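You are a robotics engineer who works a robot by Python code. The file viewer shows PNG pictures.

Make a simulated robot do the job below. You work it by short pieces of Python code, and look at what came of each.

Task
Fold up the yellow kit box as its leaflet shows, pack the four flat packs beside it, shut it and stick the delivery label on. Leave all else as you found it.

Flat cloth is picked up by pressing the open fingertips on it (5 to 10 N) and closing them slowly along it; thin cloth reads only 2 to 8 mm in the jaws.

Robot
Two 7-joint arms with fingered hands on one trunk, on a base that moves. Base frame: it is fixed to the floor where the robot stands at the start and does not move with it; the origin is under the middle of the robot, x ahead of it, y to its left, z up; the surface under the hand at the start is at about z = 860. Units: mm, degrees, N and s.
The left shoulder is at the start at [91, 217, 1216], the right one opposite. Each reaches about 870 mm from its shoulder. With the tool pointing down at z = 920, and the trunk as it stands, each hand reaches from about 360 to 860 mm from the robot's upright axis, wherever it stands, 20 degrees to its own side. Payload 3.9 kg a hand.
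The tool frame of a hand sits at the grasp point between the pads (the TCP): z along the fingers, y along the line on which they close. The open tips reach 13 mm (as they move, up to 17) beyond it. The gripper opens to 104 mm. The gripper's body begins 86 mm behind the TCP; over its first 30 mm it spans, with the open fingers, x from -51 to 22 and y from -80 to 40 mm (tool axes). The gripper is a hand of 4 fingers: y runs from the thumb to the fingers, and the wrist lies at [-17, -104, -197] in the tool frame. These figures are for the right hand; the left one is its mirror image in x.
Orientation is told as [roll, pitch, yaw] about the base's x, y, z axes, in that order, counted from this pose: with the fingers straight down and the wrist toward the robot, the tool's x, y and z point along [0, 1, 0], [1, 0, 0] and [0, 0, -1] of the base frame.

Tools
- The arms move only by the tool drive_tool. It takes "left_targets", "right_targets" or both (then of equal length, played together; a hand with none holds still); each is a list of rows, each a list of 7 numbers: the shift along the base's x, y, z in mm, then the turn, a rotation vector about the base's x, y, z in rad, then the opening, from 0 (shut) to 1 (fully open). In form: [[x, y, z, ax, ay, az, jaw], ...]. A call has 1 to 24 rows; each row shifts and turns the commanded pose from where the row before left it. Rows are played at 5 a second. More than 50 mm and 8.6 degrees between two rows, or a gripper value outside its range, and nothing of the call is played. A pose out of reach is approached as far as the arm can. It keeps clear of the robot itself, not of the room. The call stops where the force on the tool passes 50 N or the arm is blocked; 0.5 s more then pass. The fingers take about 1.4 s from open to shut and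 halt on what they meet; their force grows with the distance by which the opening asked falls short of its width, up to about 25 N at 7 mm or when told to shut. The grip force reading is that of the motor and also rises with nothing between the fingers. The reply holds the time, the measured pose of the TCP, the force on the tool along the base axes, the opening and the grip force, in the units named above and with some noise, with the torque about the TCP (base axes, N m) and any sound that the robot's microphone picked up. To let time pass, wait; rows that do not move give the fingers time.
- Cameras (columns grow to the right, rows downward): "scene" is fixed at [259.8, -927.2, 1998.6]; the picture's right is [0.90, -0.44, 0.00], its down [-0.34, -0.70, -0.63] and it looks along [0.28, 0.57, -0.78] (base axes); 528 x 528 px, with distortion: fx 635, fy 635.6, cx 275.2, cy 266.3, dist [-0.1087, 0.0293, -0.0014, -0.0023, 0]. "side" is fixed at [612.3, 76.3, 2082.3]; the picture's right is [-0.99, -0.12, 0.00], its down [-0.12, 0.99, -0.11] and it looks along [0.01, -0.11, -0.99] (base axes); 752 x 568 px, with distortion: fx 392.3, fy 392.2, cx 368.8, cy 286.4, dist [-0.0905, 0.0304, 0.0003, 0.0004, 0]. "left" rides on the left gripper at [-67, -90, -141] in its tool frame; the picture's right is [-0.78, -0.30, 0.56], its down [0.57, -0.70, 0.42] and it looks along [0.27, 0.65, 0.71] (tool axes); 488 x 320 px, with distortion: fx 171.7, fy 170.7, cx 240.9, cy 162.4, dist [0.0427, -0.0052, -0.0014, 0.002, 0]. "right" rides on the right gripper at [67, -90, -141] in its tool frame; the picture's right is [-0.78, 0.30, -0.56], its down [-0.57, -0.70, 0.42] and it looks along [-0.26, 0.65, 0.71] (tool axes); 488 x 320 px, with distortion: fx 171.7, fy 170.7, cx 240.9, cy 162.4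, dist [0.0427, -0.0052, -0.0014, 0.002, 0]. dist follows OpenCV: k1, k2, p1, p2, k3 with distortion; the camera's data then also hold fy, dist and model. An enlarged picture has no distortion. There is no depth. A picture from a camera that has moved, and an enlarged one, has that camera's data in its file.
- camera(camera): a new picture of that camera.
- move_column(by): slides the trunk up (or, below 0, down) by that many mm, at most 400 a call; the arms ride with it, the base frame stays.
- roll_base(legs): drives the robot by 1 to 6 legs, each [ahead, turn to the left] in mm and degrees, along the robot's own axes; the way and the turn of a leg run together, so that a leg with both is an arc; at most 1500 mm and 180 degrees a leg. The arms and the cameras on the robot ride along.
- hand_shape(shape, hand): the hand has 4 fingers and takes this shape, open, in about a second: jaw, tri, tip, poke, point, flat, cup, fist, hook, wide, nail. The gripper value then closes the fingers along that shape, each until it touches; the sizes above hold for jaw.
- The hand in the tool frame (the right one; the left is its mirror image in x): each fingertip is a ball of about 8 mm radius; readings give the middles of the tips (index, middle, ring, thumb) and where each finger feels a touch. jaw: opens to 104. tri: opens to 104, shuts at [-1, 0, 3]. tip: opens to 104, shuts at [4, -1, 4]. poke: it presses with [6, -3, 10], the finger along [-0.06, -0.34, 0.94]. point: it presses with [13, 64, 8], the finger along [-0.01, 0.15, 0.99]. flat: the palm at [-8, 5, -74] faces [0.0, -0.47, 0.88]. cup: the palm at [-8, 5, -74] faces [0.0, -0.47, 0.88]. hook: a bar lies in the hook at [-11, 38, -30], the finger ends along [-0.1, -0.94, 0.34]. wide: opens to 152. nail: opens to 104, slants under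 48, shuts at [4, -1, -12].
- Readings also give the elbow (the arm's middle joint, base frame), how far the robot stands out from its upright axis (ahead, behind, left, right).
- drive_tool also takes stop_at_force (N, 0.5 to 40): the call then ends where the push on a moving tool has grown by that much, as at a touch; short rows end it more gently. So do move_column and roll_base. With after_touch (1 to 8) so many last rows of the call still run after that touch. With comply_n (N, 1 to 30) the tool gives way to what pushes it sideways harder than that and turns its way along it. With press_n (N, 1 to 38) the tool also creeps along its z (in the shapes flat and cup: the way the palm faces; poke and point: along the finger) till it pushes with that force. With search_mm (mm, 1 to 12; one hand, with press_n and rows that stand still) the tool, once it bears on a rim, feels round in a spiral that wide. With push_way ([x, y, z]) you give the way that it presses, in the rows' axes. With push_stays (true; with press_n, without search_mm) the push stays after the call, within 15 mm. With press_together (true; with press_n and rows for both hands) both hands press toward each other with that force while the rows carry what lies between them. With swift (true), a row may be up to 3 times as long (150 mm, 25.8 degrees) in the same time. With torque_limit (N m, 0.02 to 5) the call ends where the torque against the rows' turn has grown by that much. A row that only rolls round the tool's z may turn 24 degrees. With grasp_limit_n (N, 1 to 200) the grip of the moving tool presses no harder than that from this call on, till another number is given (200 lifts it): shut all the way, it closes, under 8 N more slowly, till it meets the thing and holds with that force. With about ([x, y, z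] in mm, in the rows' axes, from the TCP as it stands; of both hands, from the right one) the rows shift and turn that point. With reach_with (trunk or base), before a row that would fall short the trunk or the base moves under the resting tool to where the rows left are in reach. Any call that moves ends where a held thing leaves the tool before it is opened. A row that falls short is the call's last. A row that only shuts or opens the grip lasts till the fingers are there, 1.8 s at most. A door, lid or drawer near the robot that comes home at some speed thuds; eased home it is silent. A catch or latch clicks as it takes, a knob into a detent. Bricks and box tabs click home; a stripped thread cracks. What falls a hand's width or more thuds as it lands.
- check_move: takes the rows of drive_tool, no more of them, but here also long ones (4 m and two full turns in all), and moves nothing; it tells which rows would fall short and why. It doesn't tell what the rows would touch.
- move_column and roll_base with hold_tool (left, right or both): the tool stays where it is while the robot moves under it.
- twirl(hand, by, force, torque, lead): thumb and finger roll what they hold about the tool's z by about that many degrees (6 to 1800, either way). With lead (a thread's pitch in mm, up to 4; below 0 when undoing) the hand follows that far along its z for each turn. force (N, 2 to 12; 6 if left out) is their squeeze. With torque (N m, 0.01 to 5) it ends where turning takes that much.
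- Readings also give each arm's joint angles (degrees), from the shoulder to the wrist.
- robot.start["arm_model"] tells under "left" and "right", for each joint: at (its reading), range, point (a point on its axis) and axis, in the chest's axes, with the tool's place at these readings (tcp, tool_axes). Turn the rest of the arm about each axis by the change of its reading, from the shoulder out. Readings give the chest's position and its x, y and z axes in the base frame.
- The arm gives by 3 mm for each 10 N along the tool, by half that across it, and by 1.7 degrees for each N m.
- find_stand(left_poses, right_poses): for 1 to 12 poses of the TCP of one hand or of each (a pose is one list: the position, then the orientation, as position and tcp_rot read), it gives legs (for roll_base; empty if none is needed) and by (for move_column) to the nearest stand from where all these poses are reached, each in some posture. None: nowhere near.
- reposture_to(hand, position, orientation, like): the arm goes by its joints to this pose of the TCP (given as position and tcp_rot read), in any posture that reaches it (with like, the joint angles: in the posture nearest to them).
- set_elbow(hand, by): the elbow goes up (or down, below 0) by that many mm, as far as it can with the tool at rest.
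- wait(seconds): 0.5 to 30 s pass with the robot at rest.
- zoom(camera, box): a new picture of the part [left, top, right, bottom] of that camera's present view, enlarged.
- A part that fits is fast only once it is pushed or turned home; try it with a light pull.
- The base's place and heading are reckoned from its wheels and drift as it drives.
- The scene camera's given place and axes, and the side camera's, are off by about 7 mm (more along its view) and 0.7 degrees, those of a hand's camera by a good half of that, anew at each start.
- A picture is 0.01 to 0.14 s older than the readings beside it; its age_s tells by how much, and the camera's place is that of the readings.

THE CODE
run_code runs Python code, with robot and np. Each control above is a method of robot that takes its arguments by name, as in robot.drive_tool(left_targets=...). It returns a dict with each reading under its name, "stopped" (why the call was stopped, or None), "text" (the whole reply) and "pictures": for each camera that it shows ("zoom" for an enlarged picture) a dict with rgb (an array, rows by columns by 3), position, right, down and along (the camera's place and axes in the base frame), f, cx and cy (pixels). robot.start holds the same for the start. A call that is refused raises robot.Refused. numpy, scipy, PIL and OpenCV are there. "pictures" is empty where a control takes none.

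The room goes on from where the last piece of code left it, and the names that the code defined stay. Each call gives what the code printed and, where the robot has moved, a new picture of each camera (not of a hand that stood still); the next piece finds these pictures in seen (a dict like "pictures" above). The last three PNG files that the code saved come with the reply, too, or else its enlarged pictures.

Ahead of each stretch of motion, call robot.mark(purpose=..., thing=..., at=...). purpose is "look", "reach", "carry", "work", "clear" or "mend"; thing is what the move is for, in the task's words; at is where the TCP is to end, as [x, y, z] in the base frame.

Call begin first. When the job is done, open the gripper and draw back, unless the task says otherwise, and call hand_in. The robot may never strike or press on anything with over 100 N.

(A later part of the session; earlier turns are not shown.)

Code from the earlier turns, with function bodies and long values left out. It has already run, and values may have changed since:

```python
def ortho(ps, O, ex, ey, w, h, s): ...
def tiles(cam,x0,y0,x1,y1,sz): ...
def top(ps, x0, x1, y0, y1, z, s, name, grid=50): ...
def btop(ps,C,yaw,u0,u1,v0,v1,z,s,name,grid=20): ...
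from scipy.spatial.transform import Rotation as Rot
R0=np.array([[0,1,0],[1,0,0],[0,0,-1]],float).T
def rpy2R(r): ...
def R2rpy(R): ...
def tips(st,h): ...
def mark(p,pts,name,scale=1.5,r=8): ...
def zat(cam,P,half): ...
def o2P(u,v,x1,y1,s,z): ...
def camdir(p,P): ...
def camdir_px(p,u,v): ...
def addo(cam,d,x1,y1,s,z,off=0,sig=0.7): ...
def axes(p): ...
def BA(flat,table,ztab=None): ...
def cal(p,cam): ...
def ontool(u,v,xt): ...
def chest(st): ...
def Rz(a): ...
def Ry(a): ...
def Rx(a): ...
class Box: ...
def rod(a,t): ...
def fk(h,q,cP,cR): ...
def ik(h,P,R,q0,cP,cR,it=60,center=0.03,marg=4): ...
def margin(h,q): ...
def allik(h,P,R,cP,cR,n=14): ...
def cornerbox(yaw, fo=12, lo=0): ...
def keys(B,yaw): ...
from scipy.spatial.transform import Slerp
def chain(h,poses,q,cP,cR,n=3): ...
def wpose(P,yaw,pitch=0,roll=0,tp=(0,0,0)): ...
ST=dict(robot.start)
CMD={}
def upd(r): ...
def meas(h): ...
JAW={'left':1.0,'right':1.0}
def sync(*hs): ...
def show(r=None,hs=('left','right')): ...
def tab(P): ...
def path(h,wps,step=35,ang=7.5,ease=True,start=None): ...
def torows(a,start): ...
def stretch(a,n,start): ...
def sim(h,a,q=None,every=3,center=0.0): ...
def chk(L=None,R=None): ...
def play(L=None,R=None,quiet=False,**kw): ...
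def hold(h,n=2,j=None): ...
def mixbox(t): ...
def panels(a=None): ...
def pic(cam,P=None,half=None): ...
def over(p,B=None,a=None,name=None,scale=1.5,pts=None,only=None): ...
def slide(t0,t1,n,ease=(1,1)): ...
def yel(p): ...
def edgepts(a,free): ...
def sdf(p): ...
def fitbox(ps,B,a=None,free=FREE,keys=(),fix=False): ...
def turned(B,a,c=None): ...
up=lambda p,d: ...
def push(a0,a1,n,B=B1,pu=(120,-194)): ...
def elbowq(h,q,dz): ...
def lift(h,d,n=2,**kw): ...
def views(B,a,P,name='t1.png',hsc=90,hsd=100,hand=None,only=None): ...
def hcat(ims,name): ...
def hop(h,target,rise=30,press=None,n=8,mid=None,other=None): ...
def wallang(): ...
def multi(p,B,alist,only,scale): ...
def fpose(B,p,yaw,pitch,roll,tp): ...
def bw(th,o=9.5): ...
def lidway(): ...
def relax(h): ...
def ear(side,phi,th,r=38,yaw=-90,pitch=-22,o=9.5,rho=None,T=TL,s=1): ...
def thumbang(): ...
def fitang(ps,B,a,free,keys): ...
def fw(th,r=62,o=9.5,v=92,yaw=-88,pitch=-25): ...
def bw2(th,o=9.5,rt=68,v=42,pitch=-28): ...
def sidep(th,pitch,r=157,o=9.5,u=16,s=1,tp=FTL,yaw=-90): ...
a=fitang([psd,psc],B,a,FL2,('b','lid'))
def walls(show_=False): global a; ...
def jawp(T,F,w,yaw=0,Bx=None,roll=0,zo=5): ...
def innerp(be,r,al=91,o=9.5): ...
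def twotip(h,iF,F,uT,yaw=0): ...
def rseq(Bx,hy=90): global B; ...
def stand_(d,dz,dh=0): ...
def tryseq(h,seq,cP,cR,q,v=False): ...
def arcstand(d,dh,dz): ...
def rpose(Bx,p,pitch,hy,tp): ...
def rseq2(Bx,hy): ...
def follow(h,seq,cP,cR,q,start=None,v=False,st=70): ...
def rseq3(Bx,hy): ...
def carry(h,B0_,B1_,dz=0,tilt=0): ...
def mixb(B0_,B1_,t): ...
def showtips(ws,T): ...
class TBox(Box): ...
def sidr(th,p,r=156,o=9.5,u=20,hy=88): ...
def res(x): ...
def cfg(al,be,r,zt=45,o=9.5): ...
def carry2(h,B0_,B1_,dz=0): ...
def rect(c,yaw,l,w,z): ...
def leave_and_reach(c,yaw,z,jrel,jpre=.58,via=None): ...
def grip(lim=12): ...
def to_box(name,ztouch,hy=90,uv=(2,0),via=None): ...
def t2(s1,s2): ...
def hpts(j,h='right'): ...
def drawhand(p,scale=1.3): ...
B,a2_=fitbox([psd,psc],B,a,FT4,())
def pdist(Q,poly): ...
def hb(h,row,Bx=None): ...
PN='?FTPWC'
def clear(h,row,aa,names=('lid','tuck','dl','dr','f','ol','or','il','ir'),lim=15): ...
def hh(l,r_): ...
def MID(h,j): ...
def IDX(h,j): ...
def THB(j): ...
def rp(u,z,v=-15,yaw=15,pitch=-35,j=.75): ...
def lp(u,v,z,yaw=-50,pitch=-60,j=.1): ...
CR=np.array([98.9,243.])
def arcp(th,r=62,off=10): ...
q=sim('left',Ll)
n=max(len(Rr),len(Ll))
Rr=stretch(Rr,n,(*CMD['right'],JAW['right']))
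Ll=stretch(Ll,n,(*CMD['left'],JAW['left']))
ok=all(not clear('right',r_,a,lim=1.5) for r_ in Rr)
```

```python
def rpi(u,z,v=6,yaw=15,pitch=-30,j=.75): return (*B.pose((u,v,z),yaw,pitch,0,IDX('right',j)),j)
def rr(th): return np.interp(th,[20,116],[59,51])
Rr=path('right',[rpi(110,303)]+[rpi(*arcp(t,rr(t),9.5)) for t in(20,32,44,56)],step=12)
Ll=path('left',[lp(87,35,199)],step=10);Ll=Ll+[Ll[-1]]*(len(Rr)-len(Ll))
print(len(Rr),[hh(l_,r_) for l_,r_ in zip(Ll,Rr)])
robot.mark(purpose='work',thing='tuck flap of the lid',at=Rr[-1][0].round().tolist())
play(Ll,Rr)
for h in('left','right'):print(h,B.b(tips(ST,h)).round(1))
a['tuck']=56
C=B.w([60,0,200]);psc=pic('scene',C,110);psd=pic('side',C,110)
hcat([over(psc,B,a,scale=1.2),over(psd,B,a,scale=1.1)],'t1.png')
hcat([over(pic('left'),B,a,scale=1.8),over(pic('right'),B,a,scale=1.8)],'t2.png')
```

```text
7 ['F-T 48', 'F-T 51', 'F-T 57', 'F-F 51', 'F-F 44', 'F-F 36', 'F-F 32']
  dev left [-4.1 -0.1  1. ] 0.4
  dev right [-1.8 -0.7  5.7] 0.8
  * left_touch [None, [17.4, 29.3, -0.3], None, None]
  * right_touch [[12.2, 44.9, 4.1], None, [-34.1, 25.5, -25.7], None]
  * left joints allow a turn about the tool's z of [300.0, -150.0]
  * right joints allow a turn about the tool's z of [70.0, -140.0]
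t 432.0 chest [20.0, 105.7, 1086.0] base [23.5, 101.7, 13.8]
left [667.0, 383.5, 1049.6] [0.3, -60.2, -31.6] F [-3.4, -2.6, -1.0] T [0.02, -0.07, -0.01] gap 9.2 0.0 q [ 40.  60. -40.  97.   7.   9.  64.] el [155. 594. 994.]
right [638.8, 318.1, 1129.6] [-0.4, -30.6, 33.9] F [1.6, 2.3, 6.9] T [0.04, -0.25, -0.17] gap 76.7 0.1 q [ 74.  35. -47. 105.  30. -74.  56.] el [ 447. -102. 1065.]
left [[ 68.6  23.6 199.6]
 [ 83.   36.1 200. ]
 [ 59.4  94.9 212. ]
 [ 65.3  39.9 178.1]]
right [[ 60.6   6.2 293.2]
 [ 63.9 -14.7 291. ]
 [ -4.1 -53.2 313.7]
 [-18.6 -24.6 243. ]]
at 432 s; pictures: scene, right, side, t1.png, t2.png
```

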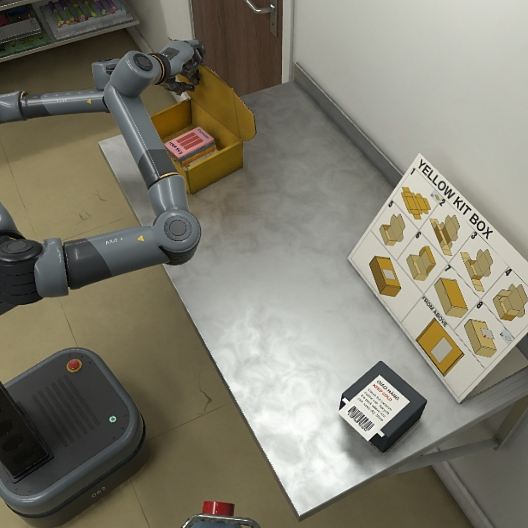

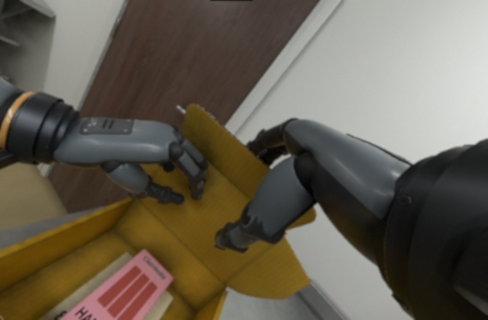

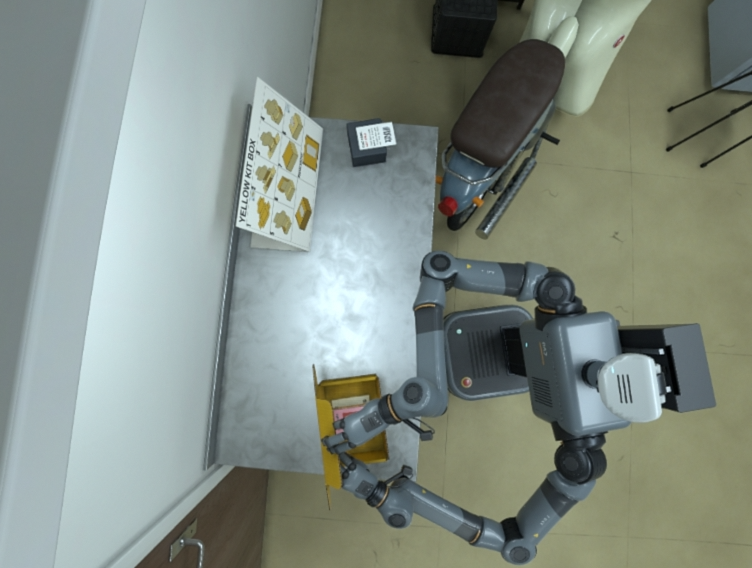

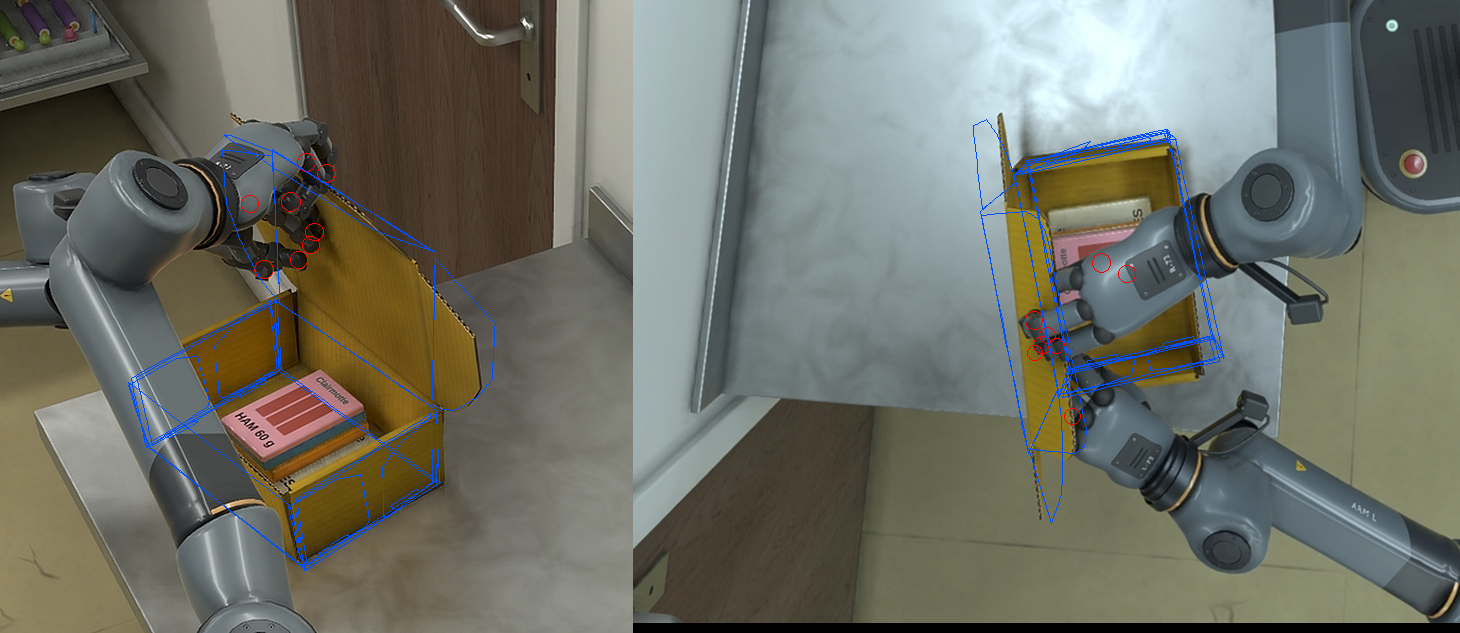

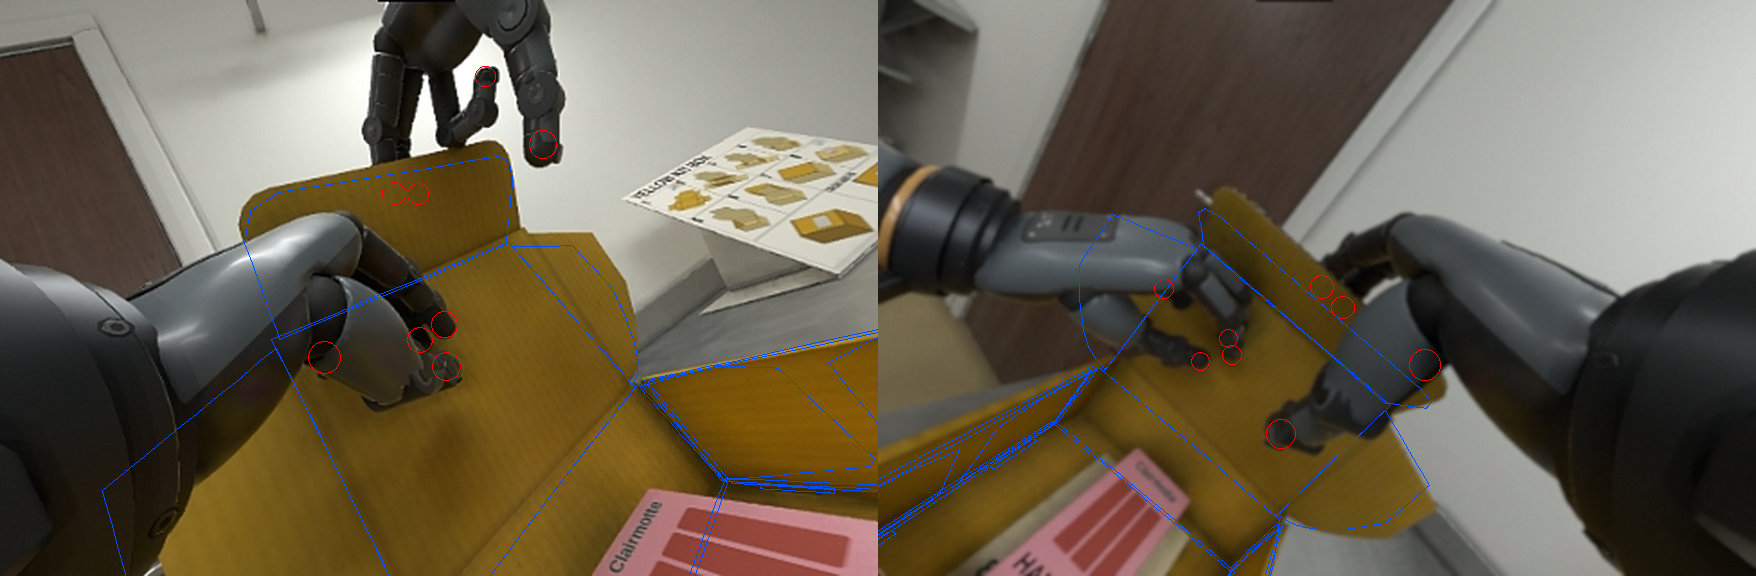

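```python
a0={**a,'tuck':35,'lid':10}
B1=Box(B.c[0]+7,B.c[1]+2,B.yaw-5)
pl=pic('left');pr=pic('right')
B2,a2=fitbox([psd,psc,pl,pr],B1,a0,{'tuck':[1,2,3,4,5,6,7],'dl':[4,5,6],'dr':[1,2,3,4,5,6],'f':[0,2]},('lid','tuck','b'))
hcat([over(psc,B2,a2,scale=1.2),over(psd,B2,a2,scale=1.1)],'t1.png')
hcat([over(pl,B2,a2,scale=1.8),over(pr,B2,a2,scale=1.8)],'t2.png')
for h in('left','right'):print(h,B2.b(tips(ST,h)).round(1))
print(panels(a2)['lid'].round(),panels(a2)['tuck'].round())
```

```text
fit [620.1, 333.09, 14.38, 14.31, 29.61, 80.89] inliers 0.17
left [[ 59.4  24.  199.6]
 [ 72.8  37.5 200. ]
 [ 44.5  94.3 212. ]
 [ 54.8  39.9 178.1]]
right [[ 52.8   6.  293.2]
 [ 57.8 -14.6 291. ]
 [ -6.9 -58.5 313.7]
 [-23.6 -31.1 243. ]]
[[  94. -107.   83.]
 [  94.  107.   83.]
 [  79.  107.  242.]
 [  79. -107.  242.]] [[  79. -103.  241.]
 [  79.  103.  241.]
 [  46.  103.  289.]
 [  38.   96.  300.]
 [  35.   82.  305.]
 [  35.  -82.  305.]
 [  38.  -96.  300.]
 [  46. -103.  289.]]
at 432 s; pictures: t1.png, t2.png
```

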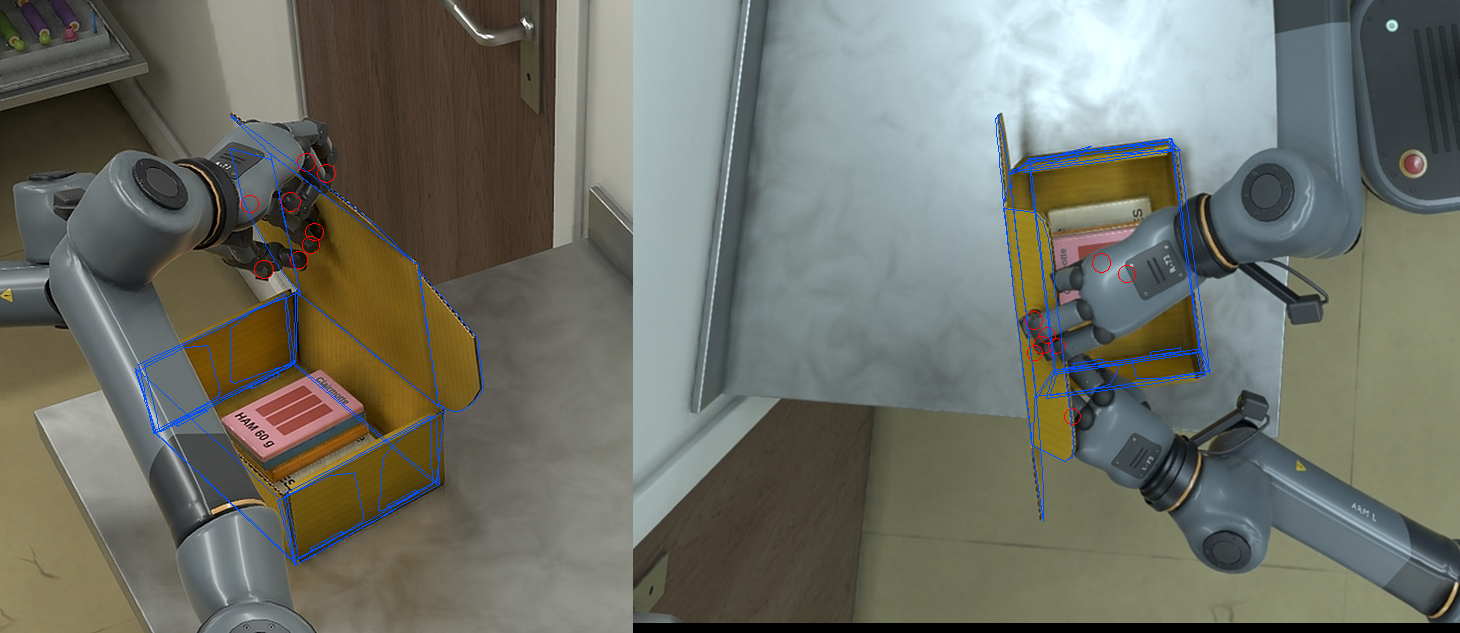

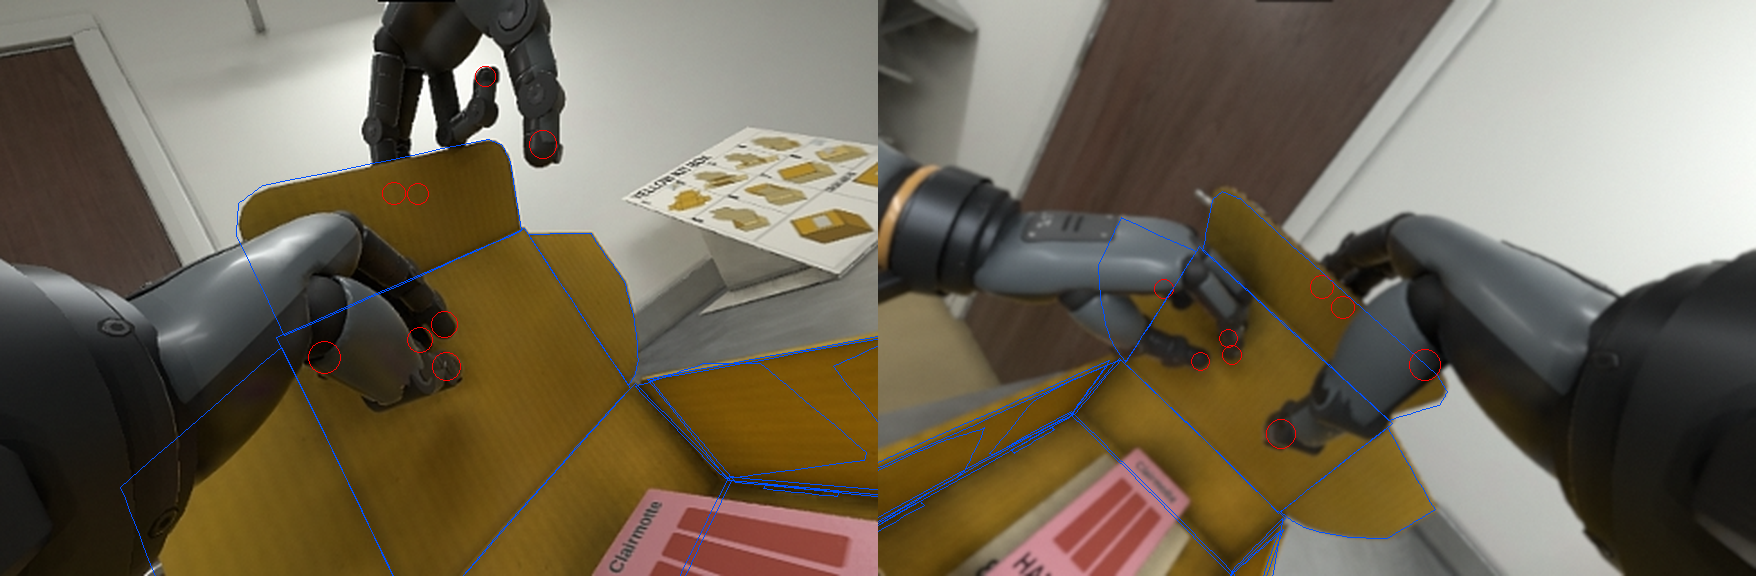

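```python
B=B2;a=dict(a2)
def tk(phi,cu,r,pitch,off=8.5):
    t=np.radians(phi);p=np.array([cu,241.5])+r*np.array([-np.sin(t),np.cos(t)])+off*np.array([np.cos(t),np.sin(t)]);return rpi(p[0],p[1],v=6,yaw=19.5,pitch=pitch)
plan=[(42,79,57.5,-32,(76,37,199,-45.4,-60,.1)),(50,80,57,-34,(76,37,199,-45.4,-60,.1)),(58,81,56.5,-36,(76,37,198,-45.4,-60,.1)),(66,82,56,-37,(72,41,191,-47,-60,.1)),(74,83,55,-38,(63,51,178,-52,-59,.1)),(82,84,54,-38,(51,66,162,-58,-57,.12)),(90,85,53,-38,(37,82,147,-64,-54,.15)),(98,86,52,-38,(22,96,134,-70,-50,.2)),(105,87,51,-38,(6,106,123,-76,-46,.25)),(111,88,50.5,-38,(-8,112,115,-81,-42,.3)),(114,88,50,-38,(-15,114.5,110,-85,-39,.35))]
Rr=[tk(*p[:4]) for p in plan];Ll=[lp(*p[4]) for p in plan]
for p,l_,r_ in zip(plan,Ll,Rr):
    lid=9-np.degrees(np.arcsin((p[1]-94)/159));aa={**a,'lid':lid,'tuck':p[0]-(lid-9)}
    print(p[0],round(lid),clear('left',l_,aa),clear('right',r_,aa),hh(l_,r_))
q=sim('right',Rr);q=sim('left',Ll);print(torows(Ll,CMD['left']).round(2)[:,:6]);print(torows(Rr,CMD['right']).round(2)[:2,:6])
print([(j['range']) for j in robot.start['arm_model']['right']['joints']] if 'joints' in robot.start['arm_model']['right'] else robot.start['arm_model']['right'])
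```

```text
42 14 ['lid:F9 -2', 'tuck:F15 1'] ['tuck:F0 0'] F-F 36
50 14 ['lid:F9 -1', 'tuck:F15 -1'] ['tuck:F0 0'] F-F 32
58 14 ['lid:F9 -0', 'tuck:F15 -2'] ['tuck:F0 0'] F-F 29
66 13 ['lid:F9 5', 'tuck:P29 4'] ['tuck:F0 0'] F-F 32
74 13 ['tuck:P29 14'] ['tuck:F0 0'] F-F 44
82 13 [] ['tuck:F0 1'] F-F 63
90 12 [] ['tuck:F0 1'] F-F 83
98 12 ['ol:T18 13', 'il:T18 13'] ['tuck:F9 -0'] F-F 102
105 12 ['ol:T18 10', 'il:T18 13'] ['tuck:F9 -1'] F-F 116
111 11 [] ['tuck:F9 -1'] F-F 126
114 11 [] ['tuck:F9 -2'] F-F 131
  r 0 [ 635.  318. 1127.] [ 73.  35. -47. 106.  28. -74.  57.] e 0 el [ 447. -103. 1061.] wr [ 485.  197. 1239.]
  r 3 [ 625.  316. 1106.] [ 68.  37. -49. 111.  18. -71.  61.] e 0 el [ 441. -117. 1036.] wr [ 467.  190. 1200.]
  r 6 [ 623.  316. 1083.] [ 64.  37. -51. 112.  14. -69.  63.] e 0 el [ 436. -124. 1020.] wr [ 464.  188. 1174.]
  r 9 [ 629.  317. 1065.] [ 63.  37. -52. 111.  11. -67.  64.] e 0 el [ 433. -126. 1011.] wr [ 469.  190. 1155.]
  r 10 [ 630.  317. 1062.] [ 62.  37. -53. 111.  11. -66.  64.] e 0 el [ 433. -126. 1010.] wr [ 470.  190. 1153.]
  l 0 [ 670.  384. 1049.] [ 41.  60. -41.  97.   7.   9.  64.] e 0 el [155. 593. 994.] wr [ 488.  513. 1056.]
  l 3 [ 665.  387. 1041.] [ 40.  60. -41.  96.   8.  12.  64.] e 0 el [151. 595. 994.] wr [ 487.  521. 1048.]
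  l 6 [619. 424. 996.] [ 47.  70. -56.  84.   7.  42.  71.] e 0 el [ 141.  612. 1042.] wr [ 489.  603. 1027.]
  l 9 [566. 454. 961.] [ 57.  72. -69.  71.  -4.  68.  78.] e 0 el [ 156.  611. 1069.] wr [ 499.  652. 1037.]
  l 10 [559. 458. 956.] [ 59.  71. -71.  68.  -7.  73.  78.] e 0 el [ 165.  607. 1073.] wr [ 507.  657. 1043.]
[[ -0.9  -0.    0.   -0.    0.   -0. ]
 [  0.    0.    0.    0.    0.    0. ]
 [  0.    0.   -1.    0.    0.    0. ]
 [ -5.    3.3  -7.   -0.   -0.   -0. ]
 [-11.6   8.8 -12.8   0.    0.   -0.1]
 [-16.2  13.7 -16.5   0.    0.   -0.1]
 [-18.4  14.7 -15.7   0.    0.   -0.1]
 [-19.   13.5 -14.1   0.1   0.   -0.1]
 [-18.5   9.8 -11.8   0.1   0.   -0.1]
 [-15.2   6.4  -8.5   0.1   0.   -0.1]
 [ -7.2   4.4  -5.6   0.1   0.   -0.1]]
[[-5.4 -0.8  3.5  0.  -0.  -0. ]
 [-4.2 -0.8 -6.7  0.  -0.   0. ]]
{'at': [9.68, 49.9, 15.69, 132.84, 51.01, -101.78, 25.71], 'range': [[-66.0, 170.0], [-23.0, 147.0], [-147.0, 147.0], [2.0, 144.0], [-164.0, 164.0], [-115.0, 115.0], [-172.0, 172.0]], 'point': [[69.8, -153.5, 0.1], [73.2, -222.9, 0.4], [85.5, -288.9, -54.5], [141.7, -446.8, -171.9], [227.0, -419.7, -102.7], [383.1, -376.8, 74.2], [416.2, -376.8, 30.3]], 'axis': [[-0.0001, -0.9553, 0.2956], [-0.9857, -0.0497, -0.1609], [0.1417, -0.7614, -0.6327], [-0.3543, -0.6358, 0.6858], [0.5814, 0.4246, 0.694], [0.3464, -0.901, 0.2611], [0.602, 0.0, -0.7985]], 'slides': [False, False, False, False, False, False, False], 'tcp': [487.5, -360.0, -122.3], 'tool_axes': [[0.0, 1.0, 0.0], [1.0, 0.0, 0.0002], [0.0002, 0.0, -1.0]]}
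at 432 s; pictures: none, as the robot has not moved
```

```python
plan=[(42,79,57.5,-32,(76,37,195,-45.4,-61,.1)),(50,80,57,-34,(77,37,189,-45.4,-63,.1)),(58,81,56.5,-36,(78,37,183,-45.4,-65,.1)),(66,82,56,-37,(79,37,178,-45.4,-66,.1)),(74,83,55,-38,(76,41,172,-47,-66,.1)),(82,84,54,-38,(64,54,160,-53,-62,.12)),(90,85,53,-38,(47,73,147,-61,-57,.15)),(98,86,52,-38,(28,92,135,-68,-52,.2)),(105,87,51,-38,(10,105,124,-75,-47,.25)),(110,88,50.5,-38,(-6,112,115,-81,-42,.3)),(112,88,50,-38,(-15,114.5,110,-85,-39,.35))]
Rr=[tk(*p[:4]) for p in plan];Ll=[lp(*p[4]) for p in plan]
for p,l_,r_ in zip(plan,Ll,Rr):
    lid=9-np.degrees(np.arcsin((p[1]-94)/159));aa={**a,'lid':lid,'tuck':p[0]-(lid-9)}
    print(p[0],round(lid),clear('left',l_,aa),clear('right',r_,aa),hh(l_,r_))
rw=torows(Ll,CMD['left']);print(np.degrees(np.linalg.norm(rw[:,3:6],axis=1)).round(1))
if np.degrees(np.linalg.norm(rw[:,3:6],axis=1)).max()>8.5:
    Ll=stretch(Ll,14,(*CMD['left'],JAW['left']));Rr=stretch(Rr,14,(*CMD['right'],JAW['right']))
robot.mark(purpose='work',thing='tuck flap of the lid',at=Rr[-1][0].round().tolist())
play(Ll,Rr)
C=B.w([60,0,150]);psc=pic('scene',C,110);psd=pic('side',C,110);pl=pic('left');pr=pic('right')
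```

```text
42 14 ['lid:F9 -1', 'tuck:F15 4'] ['tuck:F0 0'] F-F 40
50 14 ['lid:F9 -1', 'tuck:F15 8'] ['tuck:F0 0'] F-F 42
58 14 ['lid:F9 -1', 'tuck:F15 13'] ['tuck:F0 0'] F-F 44
66 13 ['lid:F9 -1'] ['tuck:F0 0'] F-F 44
74 13 ['lid:F9 3'] ['tuck:F0 0'] F-F 45
82 13 [] ['tuck:F0 1'] F-F 56
90 12 [] ['tuck:F0 1'] F-F 76
98 12 ['ol:T18 14', 'il:T18 13'] ['tuck:F9 -0'] F-F 98
105 12 ['ol:T18 9', 'il:T18 12'] ['tuck:F9 -1'] F-F 115
110 11 [] ['tuck:F9 -1'] F-F 125
112 11 [] ['tuck:F9 -2'] F-F 131
[1.  2.  2.  1.  1.6 7.2 9.4 8.6 8.6 7.8 5. ]
  dev right [-0.6 -1.1  5. ] 0.8
  * right_touch [None, [-15.3, 50.5, 11.7], None, None]
  * left joints allow a turn about the tool's z of [60.0, -80.0]
  * right joints allow a turn about the tool's z of [80.0, -230.0]
t 435.3 chest [19.4, 106.6, 1089.7] base [23.5, 101.7, 13.8]
left [557.9, 459.1, 956.7] [0.3, -39.4, -70.6] F [-0.4, -0.2, -1.3] T [-0.01, 0.01, -0.03] gap 35.1 0.0 q [ 56.  70. -67.  68. -10.  73.  79.] el [ 163.  608. 1068.]
right [628.6, 316.2, 1068.9] [-0.2, -38.8, 33.9] F [-0.2, 0.0, 6.2] T [0.12, -0.28, -0.04] gap 77.0 0.1 q [ 62.  37. -53. 112.  10. -67.  65.] el [ 431. -124. 1014.]
at 435 s; pictures: scene, right, left, side, 859_zoom.png, 861_zoom.png
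```

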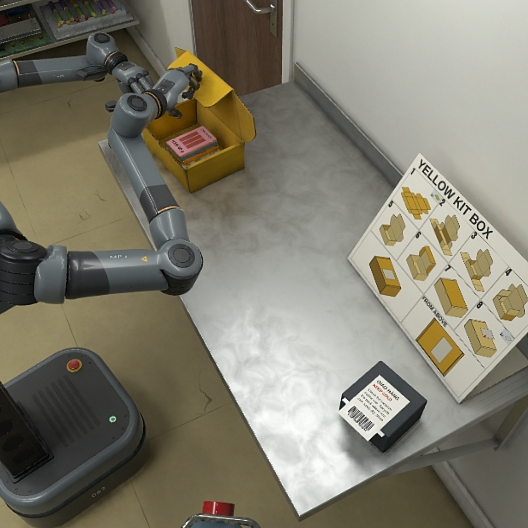

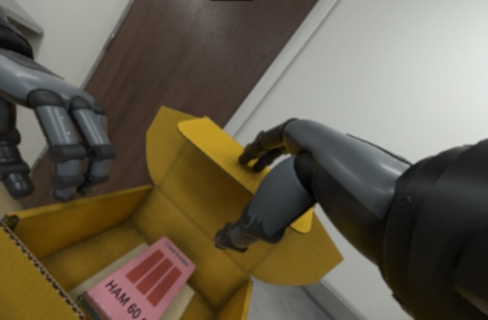

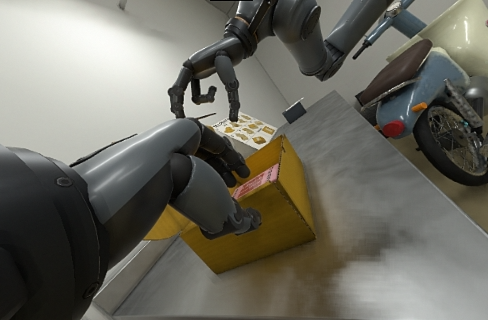

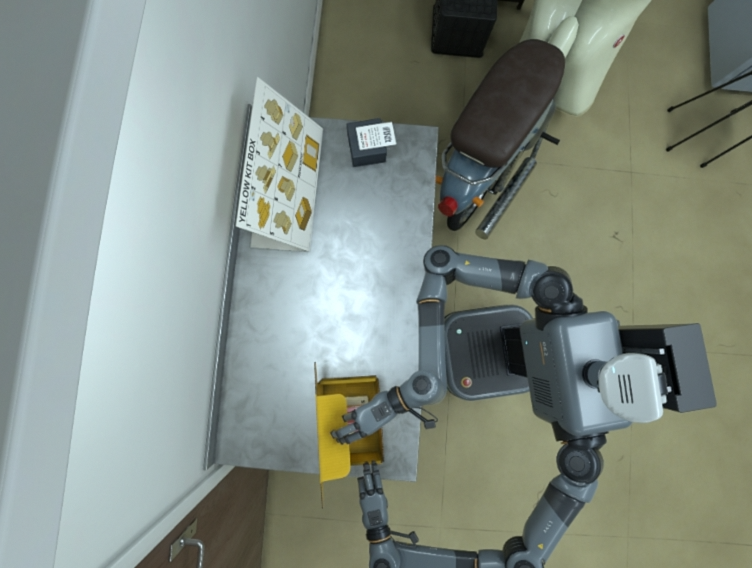

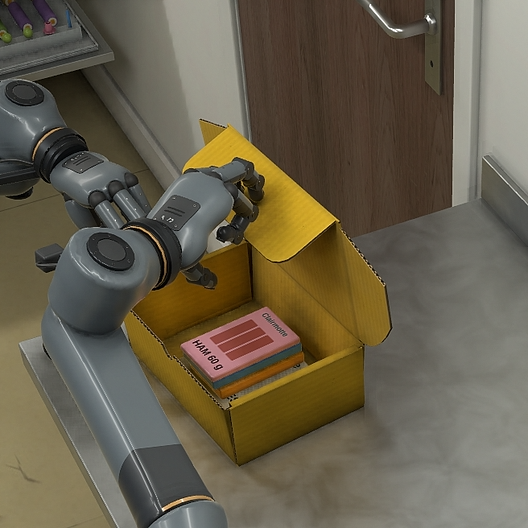

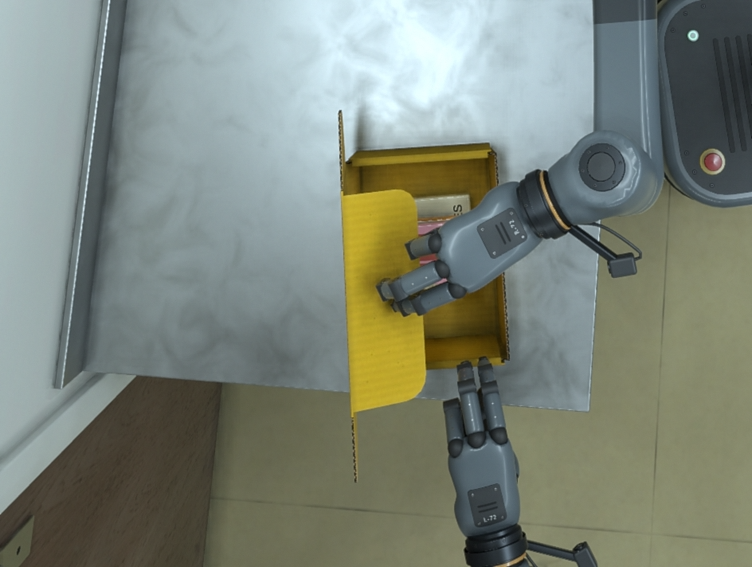

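```python
a0={**a,'tuck':100,'lid':14}
FT5={'tuck':[1,2,3,4,5,6,7],'dl':[1,2,3,4,5,6],'dr':[1,2,3,4,5,6],'f':[0,2]}
B2,a2=fitbox([psd,psc,pr],Box(B.c[0]+2,B.c[1]+3,B.yaw-4),a0,FT5,('lid','tuck','b'))
hcat([over(psc,B2,a2,scale=1.2),over(psd,B2,a2,scale=1.1)],'t1.png')
hcat([over(pl,B2,a2,scale=1.8),over(pr,B2,a2,scale=1.8)],'t2.png')
for h in('left','right'):print(h,B2.b(tips(ST,h)).round(1))
print(panels(a2)['lid'].round(),panels(a2)['tuck'].round())
```

```text
fit [633.57, 338.27, 10.26, 9.82, 86.79, 85.86] inliers 0.24
left [[-58.6 108.3 110.8]
 [-38.  111.9 111.5]
 [-29.6 176.2 135.6]
 [-56.  151.   78.3]]
right [[ 22.1   5.1 235.2]
 [ 33.8 -14.4 237.9]
 [-32.4 -64.  247.8]
 [-41.9 -33.7 176.9]]
[[  87. -107.   84.]
 [  87.  107.   84.]
 [  71.  107.  242.]
 [  71. -107.  242.]] [[  72. -103.  241.]
 [  72.  103.  241.]
 [  14.  103.  239.]
 [   0.   96.  238.]
 [  -6.   82.  238.]
 [  -6.  -82.  238.]
 [   0.  -96.  238.]
 [  14. -103.  239.]]
at 435 s; pictures: t1.png, t2.png
```

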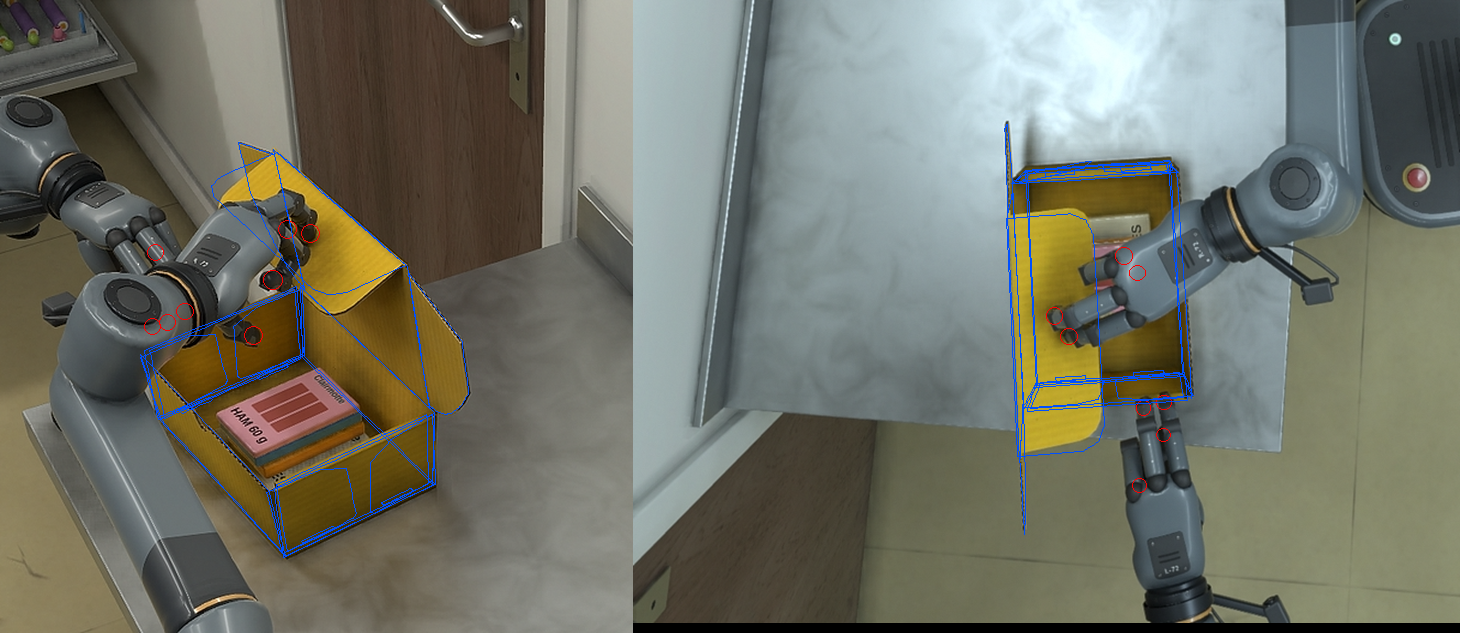

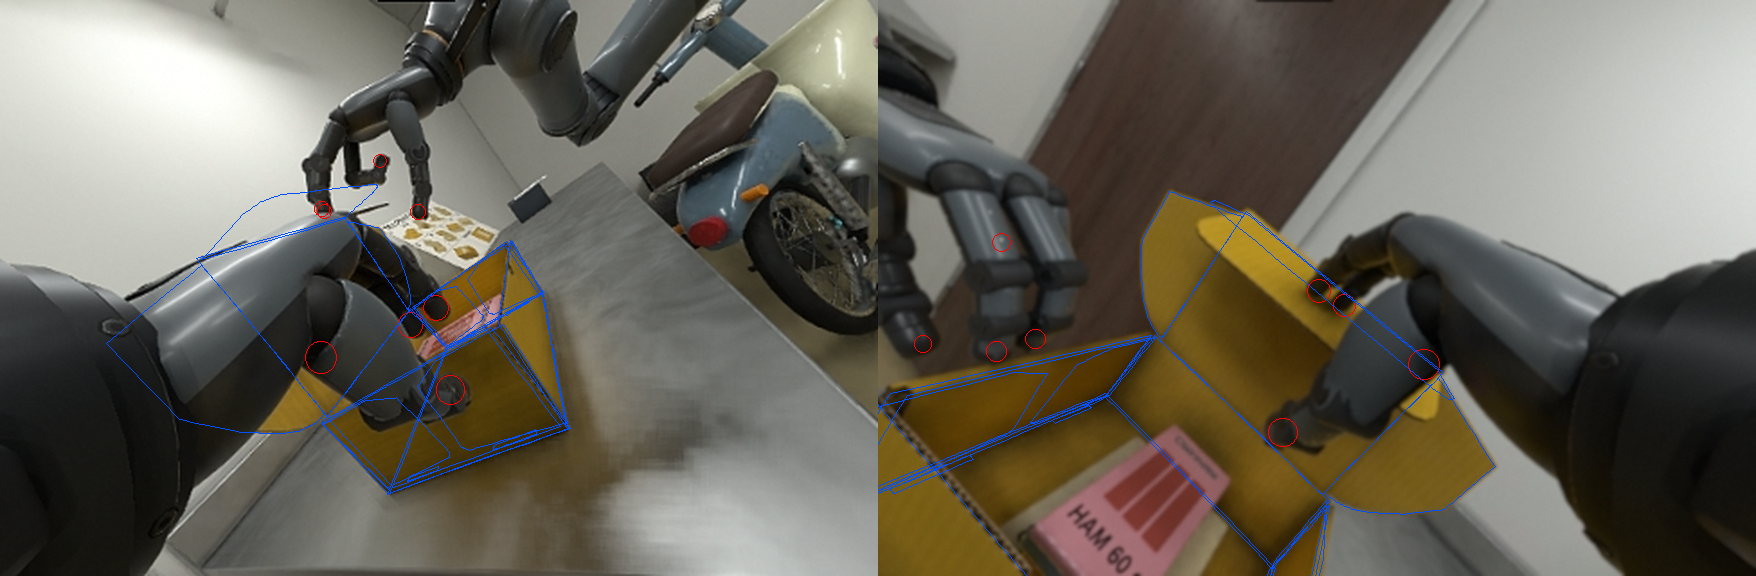

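```python
B=B2;a={**a2,'tuck':104}
aR={**a,'tuck':60,'lid':4}
def lidframe(aa):
    pn=panels(aa)['lid'];O=(pn[0]+pn[1])/2;S=pn[3]-pn[0];S/=np.linalg.norm(S);N=np.array([-S[2],0,S[0]]);return O,S,N   # N: inward (front) normal
def Rdust(h,pit=-25,yw=10,rol=52,Bx=None):
    sg=1 if h=='right' else -1
    return (Bx or B).R@Ry(pit)@Rz(sg*yw)@Rx(sg*rol)@R0
def dpose(h,aa,th,s,d,off,j,pit=-25,yw=10,rol=52):
    sg=-1 if h=='right' else 1;O,S,N=lidframe(aa);t=np.radians(th);V=np.array([0,sg,0.])
    p=O+S*s+V*107+d*(V*np.cos(t)+N*np.sin(t))+off*(V*np.sin(t)-N*np.cos(t))
    R=Rdust(h,pit,yw,rol);return B.w(p)-R@np.array(THB(j)),R,j
def dtouch(h,aa,th,s,d,j,gap=2.,**kw):
    k='d'+h[0];pn=panels({**aa,k:th})[k]
    for off in np.arange(60,0,-.5):
        row=dpose(h,aa,th,s,d,off,j,**kw);Q,r,kk=hb(h,row)
        if (pdist(Q,pn)-r).min()<=gap:break
    return row,off
rows=[]
for th,s,d,j in[(0,75,60,.25),(15,75,60,.35),(30,75,60,.45),(45,77,59,.55),(60,80,57,.68),(75,82,55,.8),(90,85,53,.88),(105,87,51,.92),(112,87,50,.95)]:
    row,off=dtouch('right',aR,th,s,d,j);rows.append(row);print(th,off,B.b(row[0]+row[1]@THB(j)).round(),clear('right',row,{**aR,'dr':th}))
q=sim('right',rows,np.array([40,40,-20,110,20,-40,20.]),2)
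print(rpy2R(ST['right_tcp_rot']).round(2),np.degrees(Rot.from_matrix(rows[0][1]@CMD['right'][1].T).magnitude()))
```

```text
0 25.0 [ 112. -167.  159.] ['dr:T21 2']
15 15.0 [  86. -169.  159.] ['dr:T21 2']
30 10.0 [  65. -164.  159.] ['dr:T18 2']
45 10.0 [  52. -156.  161.] ['dr:T18 2']
60 9.5 [  42. -144.  164.] ['dr:T18 2']
75 9.0 [  36. -130.  166.] ['dr:T18 2']
90 9.0 [  34. -116.  169.] ['dr:T18 2']
105 8.5 [  35. -102.  171.] ['dr:T18 2']
112 8.0 [ 37. -96. 171.] ['dr:T18 2']
  r 0 [ 792.  199. 1029.] [ 52.  34. -17.  78.  74. -46.  20.] e 0 el [ 414. -142.  975.] wr [ 713.    1. 1095.]
  r 2 [ 754.  197. 1033.] [ 46.  36. -17.  90.  69. -47.  28.] e 0 el [ 398. -164.  956.] wr [ 675.   -1. 1099.]
  r 4 [ 738.  217. 1043.] [ 46.  35. -18.  94.  65. -47.  33.] e 0 el [ 398. -159.  954.] wr [ 659.   19. 1109.]
  r 6 [ 733.  247. 1052.] [ 49.  32. -21.  92.  60. -47.  37.] e 0 el [ 405. -141.  958.] wr [ 654.   49. 1118.]
  r 8 [ 736.  269. 1055.] [ 51.  30. -22.  90.  58. -46.  38.] e 0 el [ 411. -125.  964.] wr [ 657.   71. 1121.]
[[-0.6  0.7  0.5]
 [ 0.8  0.4  0.3]
 [-0.   0.6 -0.8]] 44.078765948477724
at 435 s; pictures: none, as the robot has not moved
```

```python
def wallp(h,u,z,j=.35,pitch=-39,v=114.5):
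    sg=1 if h=='left' else -1
    return (*B.pose((u,sg*v,z),-90*sg,pitch,0,(0,8+52*j,4)),j)
Ll=path('left',[wallp('left',-36,100),wallp('left',-35,90.5)],step=[9,5],ease=False)
P,R=CMD['right'];Rr=path('right',[(P+B.R@np.array([3.5,0,-7]),R)],step=3,ease=False)
print(len(Ll),len(Rr))
robot.mark(purpose='work',thing='tuck flap of the lid, box held by its left wall',at=Rr[-1][0].round().tolist())
play(Ll,Rr)
for h in('left','right'):print(h,B.b(tips(ST,h)).round(1))
def thp(h,p,R,j): return B.w(p)-R@np.array(THB(j)),R,j
Rc=CMD['right'][1];Rd=Rdust('right');sl=Slerp([0,1],Rot.from_matrix([Rc,Rd]))
row0,_=dtouch('right',aR,0,75,60,.25,gap=8)
Rr=path('right',[rpi(28,258,yaw=23.6,pitch=-38),rpi(44,292,yaw=23.6,pitch=-36,v=0),thp('right',(10,-130,252),sl(.35).as_matrix(),.55),thp('right',(90,-208,222),sl(.85).as_matrix(),.3),thp('right',(126,-190,178),Rd,.25),row0],step=[22,30,45,45,35,20])
for r_ in Rr: print(B.b(r_[0]+r_[1]@THB(r_[2])).round(),clear('right',r_,aR,lim=20))
q=sim('right',Rr)
```

```text
5 3
  dev left [-1.4  1.7  4.3] 0.5
  dev right [-1.9 -0.5  3.9] 0.6
  * left_touch [None, [8.5, 25.9, 13.0], None, None]
  * right_touch [None, [-16.1, 44.9, 13.5], None, None]
  * left joints allow a turn about the tool's z of [20.0, -90.0]
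  * right joints allow a turn about the tool's z of [80.0, -230.0]
t 436.8 chest [19.1, 106.5, 1089.8] base [23.5, 101.7, 13.8]
left [573.3, 468.9, 940.4] [0.6, -39.2, -80.2] F [-0.2, 0.0, 3.2] T [-0.1, -0.1, -0.04] gap 36.3 0.0 q [ 63.  57. -72.  44. -11.  91.  74.] el [ 222.  570. 1053.]
right [630.7, 317.4, 1060.8] [-0.3, -38.5, 33.9] F [-0.7, -0.7, 3.2] T [0.06, -0.12, -0.04] gap 74.7 0.0 q [ 62.  36. -53. 111.  10. -66.  64.] el [ 432. -127. 1010.]
left [[-45.6 116.4  94.3]
 [-25.4 116.2  95.4]
 [ -6.  178.5 119.5]
 [-36.  158.2  62.1]]
right [[ 24.5   6.  226.9]
 [ 32.  -15.6 226.9]
 [-30.  -63.1 239.9]
 [-39.8 -33.  169. ]]
[-38. -34. 178.] ['tuck:F15 -4']
[-37. -34. 199.] ['tuck:F12 -9']
[-30. -38. 229.] ['tuck:F0 1']
[-16. -49. 242.] ['tuck:F0 16']
[ -4. -92. 248.] []
[  12. -133.  252.] []
[  35. -165.  249.] []
[  63. -193.  237.] []
[  89. -208.  223.] []
[ 113. -202.  199.] []
[ 126. -189.  176.] []
[ 124. -175.  163.] ['dr:T21 17']
[ 118. -167.  159.] ['dr:T21 8']
  r 0 [ 633.  318. 1067.] [ 63.  36. -52. 110.  11. -66.  64.] e 0 el [ 432. -125. 1015.] wr [ 473.  191. 1158.]
  r 3 [ 657.  306. 1129.] [ 69.  38. -46. 106.  25. -66.  58.] e 0 el [ 441. -122. 1051.] wr [ 505.  174. 1226.]
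  r 6 [ 722.  193. 1127.] [ 56.  52. -30. 104.  54. -49.  46.] e 0 el [ 412. -208. 1034.] wr [ 605.   25. 1214.]
  r 9 [ 800.  165. 1070.] [ 57.  46. -26.  79.  85. -43.  21.] e 0 el [ 420. -184. 1024.] wr [ 715.  -29. 1140.]
  r 12 [ 798.  200. 1029.] [ 56.  41. -28.  76.  84. -39.  20.] e 0 el [ 421. -163. 1006.] wr [ 719.    2. 1095.]
at 437 s; pictures: scene, right, left, side
```

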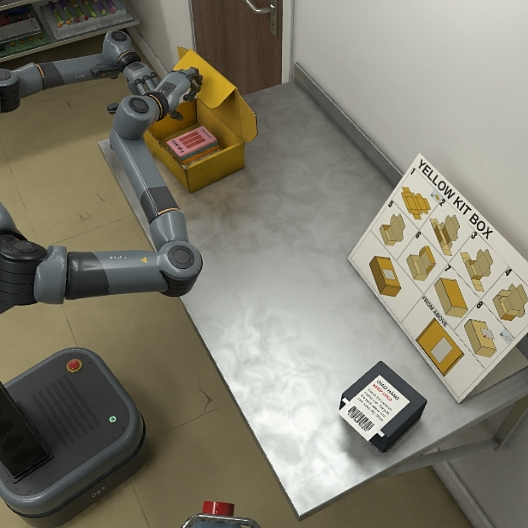

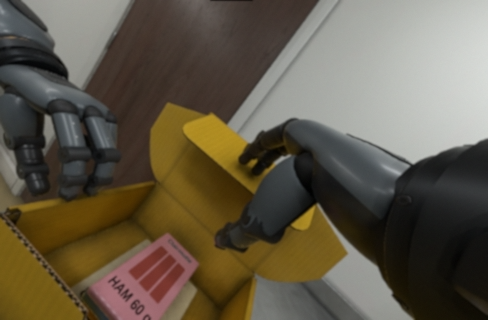

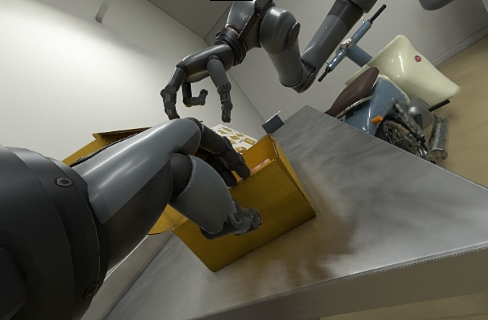

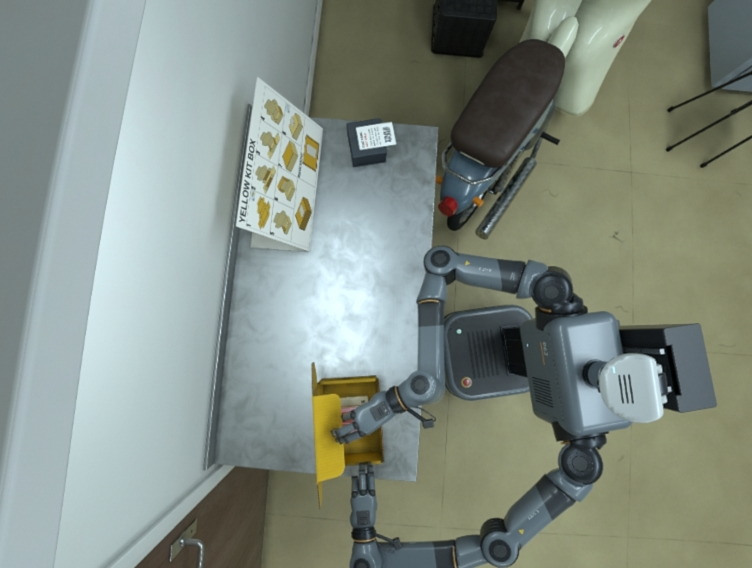

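```python
Ll=path('left',[wallp('left',-35,83,pitch=-30,v=112.5)],step=3,ease=False)
Ll=Ll+[Ll[-1]]*(len(Rr)-len(Ll))
robot.mark(purpose='reach',thing='right dust flap of the lid',at=Rr[-1][0].round().tolist())
play(Ll,Rr)
for h in('left','right'):print(h,B.b(tips(ST,h)).round(1))
C=B.w([50,-30,150]);psc=pic('scene',C,110);psd=pic('side',C,110);pl=pic('left');pr=pic('right')
B2,a2=fitbox([psd,psc,pr],B,aR,FT5,('lid','tuck','b'))
hcat([over(psc,B2,a2,scale=1.2),over(psd,B2,a2,scale=1.1)],'t1.png')
hcat([over(pl,B2,a2,scale=1.8),over(pr,B2,a2,scale=1.8)],'t2.png')
```

```text
dev left [-2.   1.  11.4] 1.6
  * left_touch [None, [7.8, 24.6, 12.7], None, None]
  * left joints allow a turn about the tool's z of [30.0, -80.0]
  * right joints allow a turn about the tool's z of [110.0, -40.0]
t 440.6 chest [18.1, 104.4, 1089.9] base [23.6, 101.7, 13.8]
left [572.7, 468.0, 943.8] [1.0, -31.3, -80.6] F [-0.8, 0.1, 16.5] T [-0.42, -0.21, -0.02] gap 36.0 0.1 q [ 67.  59. -74.  48. -17.  88.  77.] el [ 220.  577. 1071.]
right [797.6, 198.3, 1029.9] [47.2, -24.7, 21.6] F [-0.1, -0.3, 0.0] T [0.02, -0.05, -0.01] gap 26.6 0.1 q [ 56.  40. -27.  76.  83. -40.  20.] el [ 421. -163. 1002.]
left [[-46.5 114.   94.4]
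 [-26.3 113.7  95.5]
 [ -6.9 172.  128.2]
 [-36.5 159.9  68.3]]
right [[ 152.2 -154.6  183.5]
 [ 160.7 -167.3  169.4]
 [ 136.5 -228.2  181.2]
 [ 118.  -169.   159.2]]
fit [633.74, 337.51, 10.2, 1.91, 67.56, 85.82] inliers 0.25
at 441 s; pictures: scene, right, left, side, t1.png, t2.png
```

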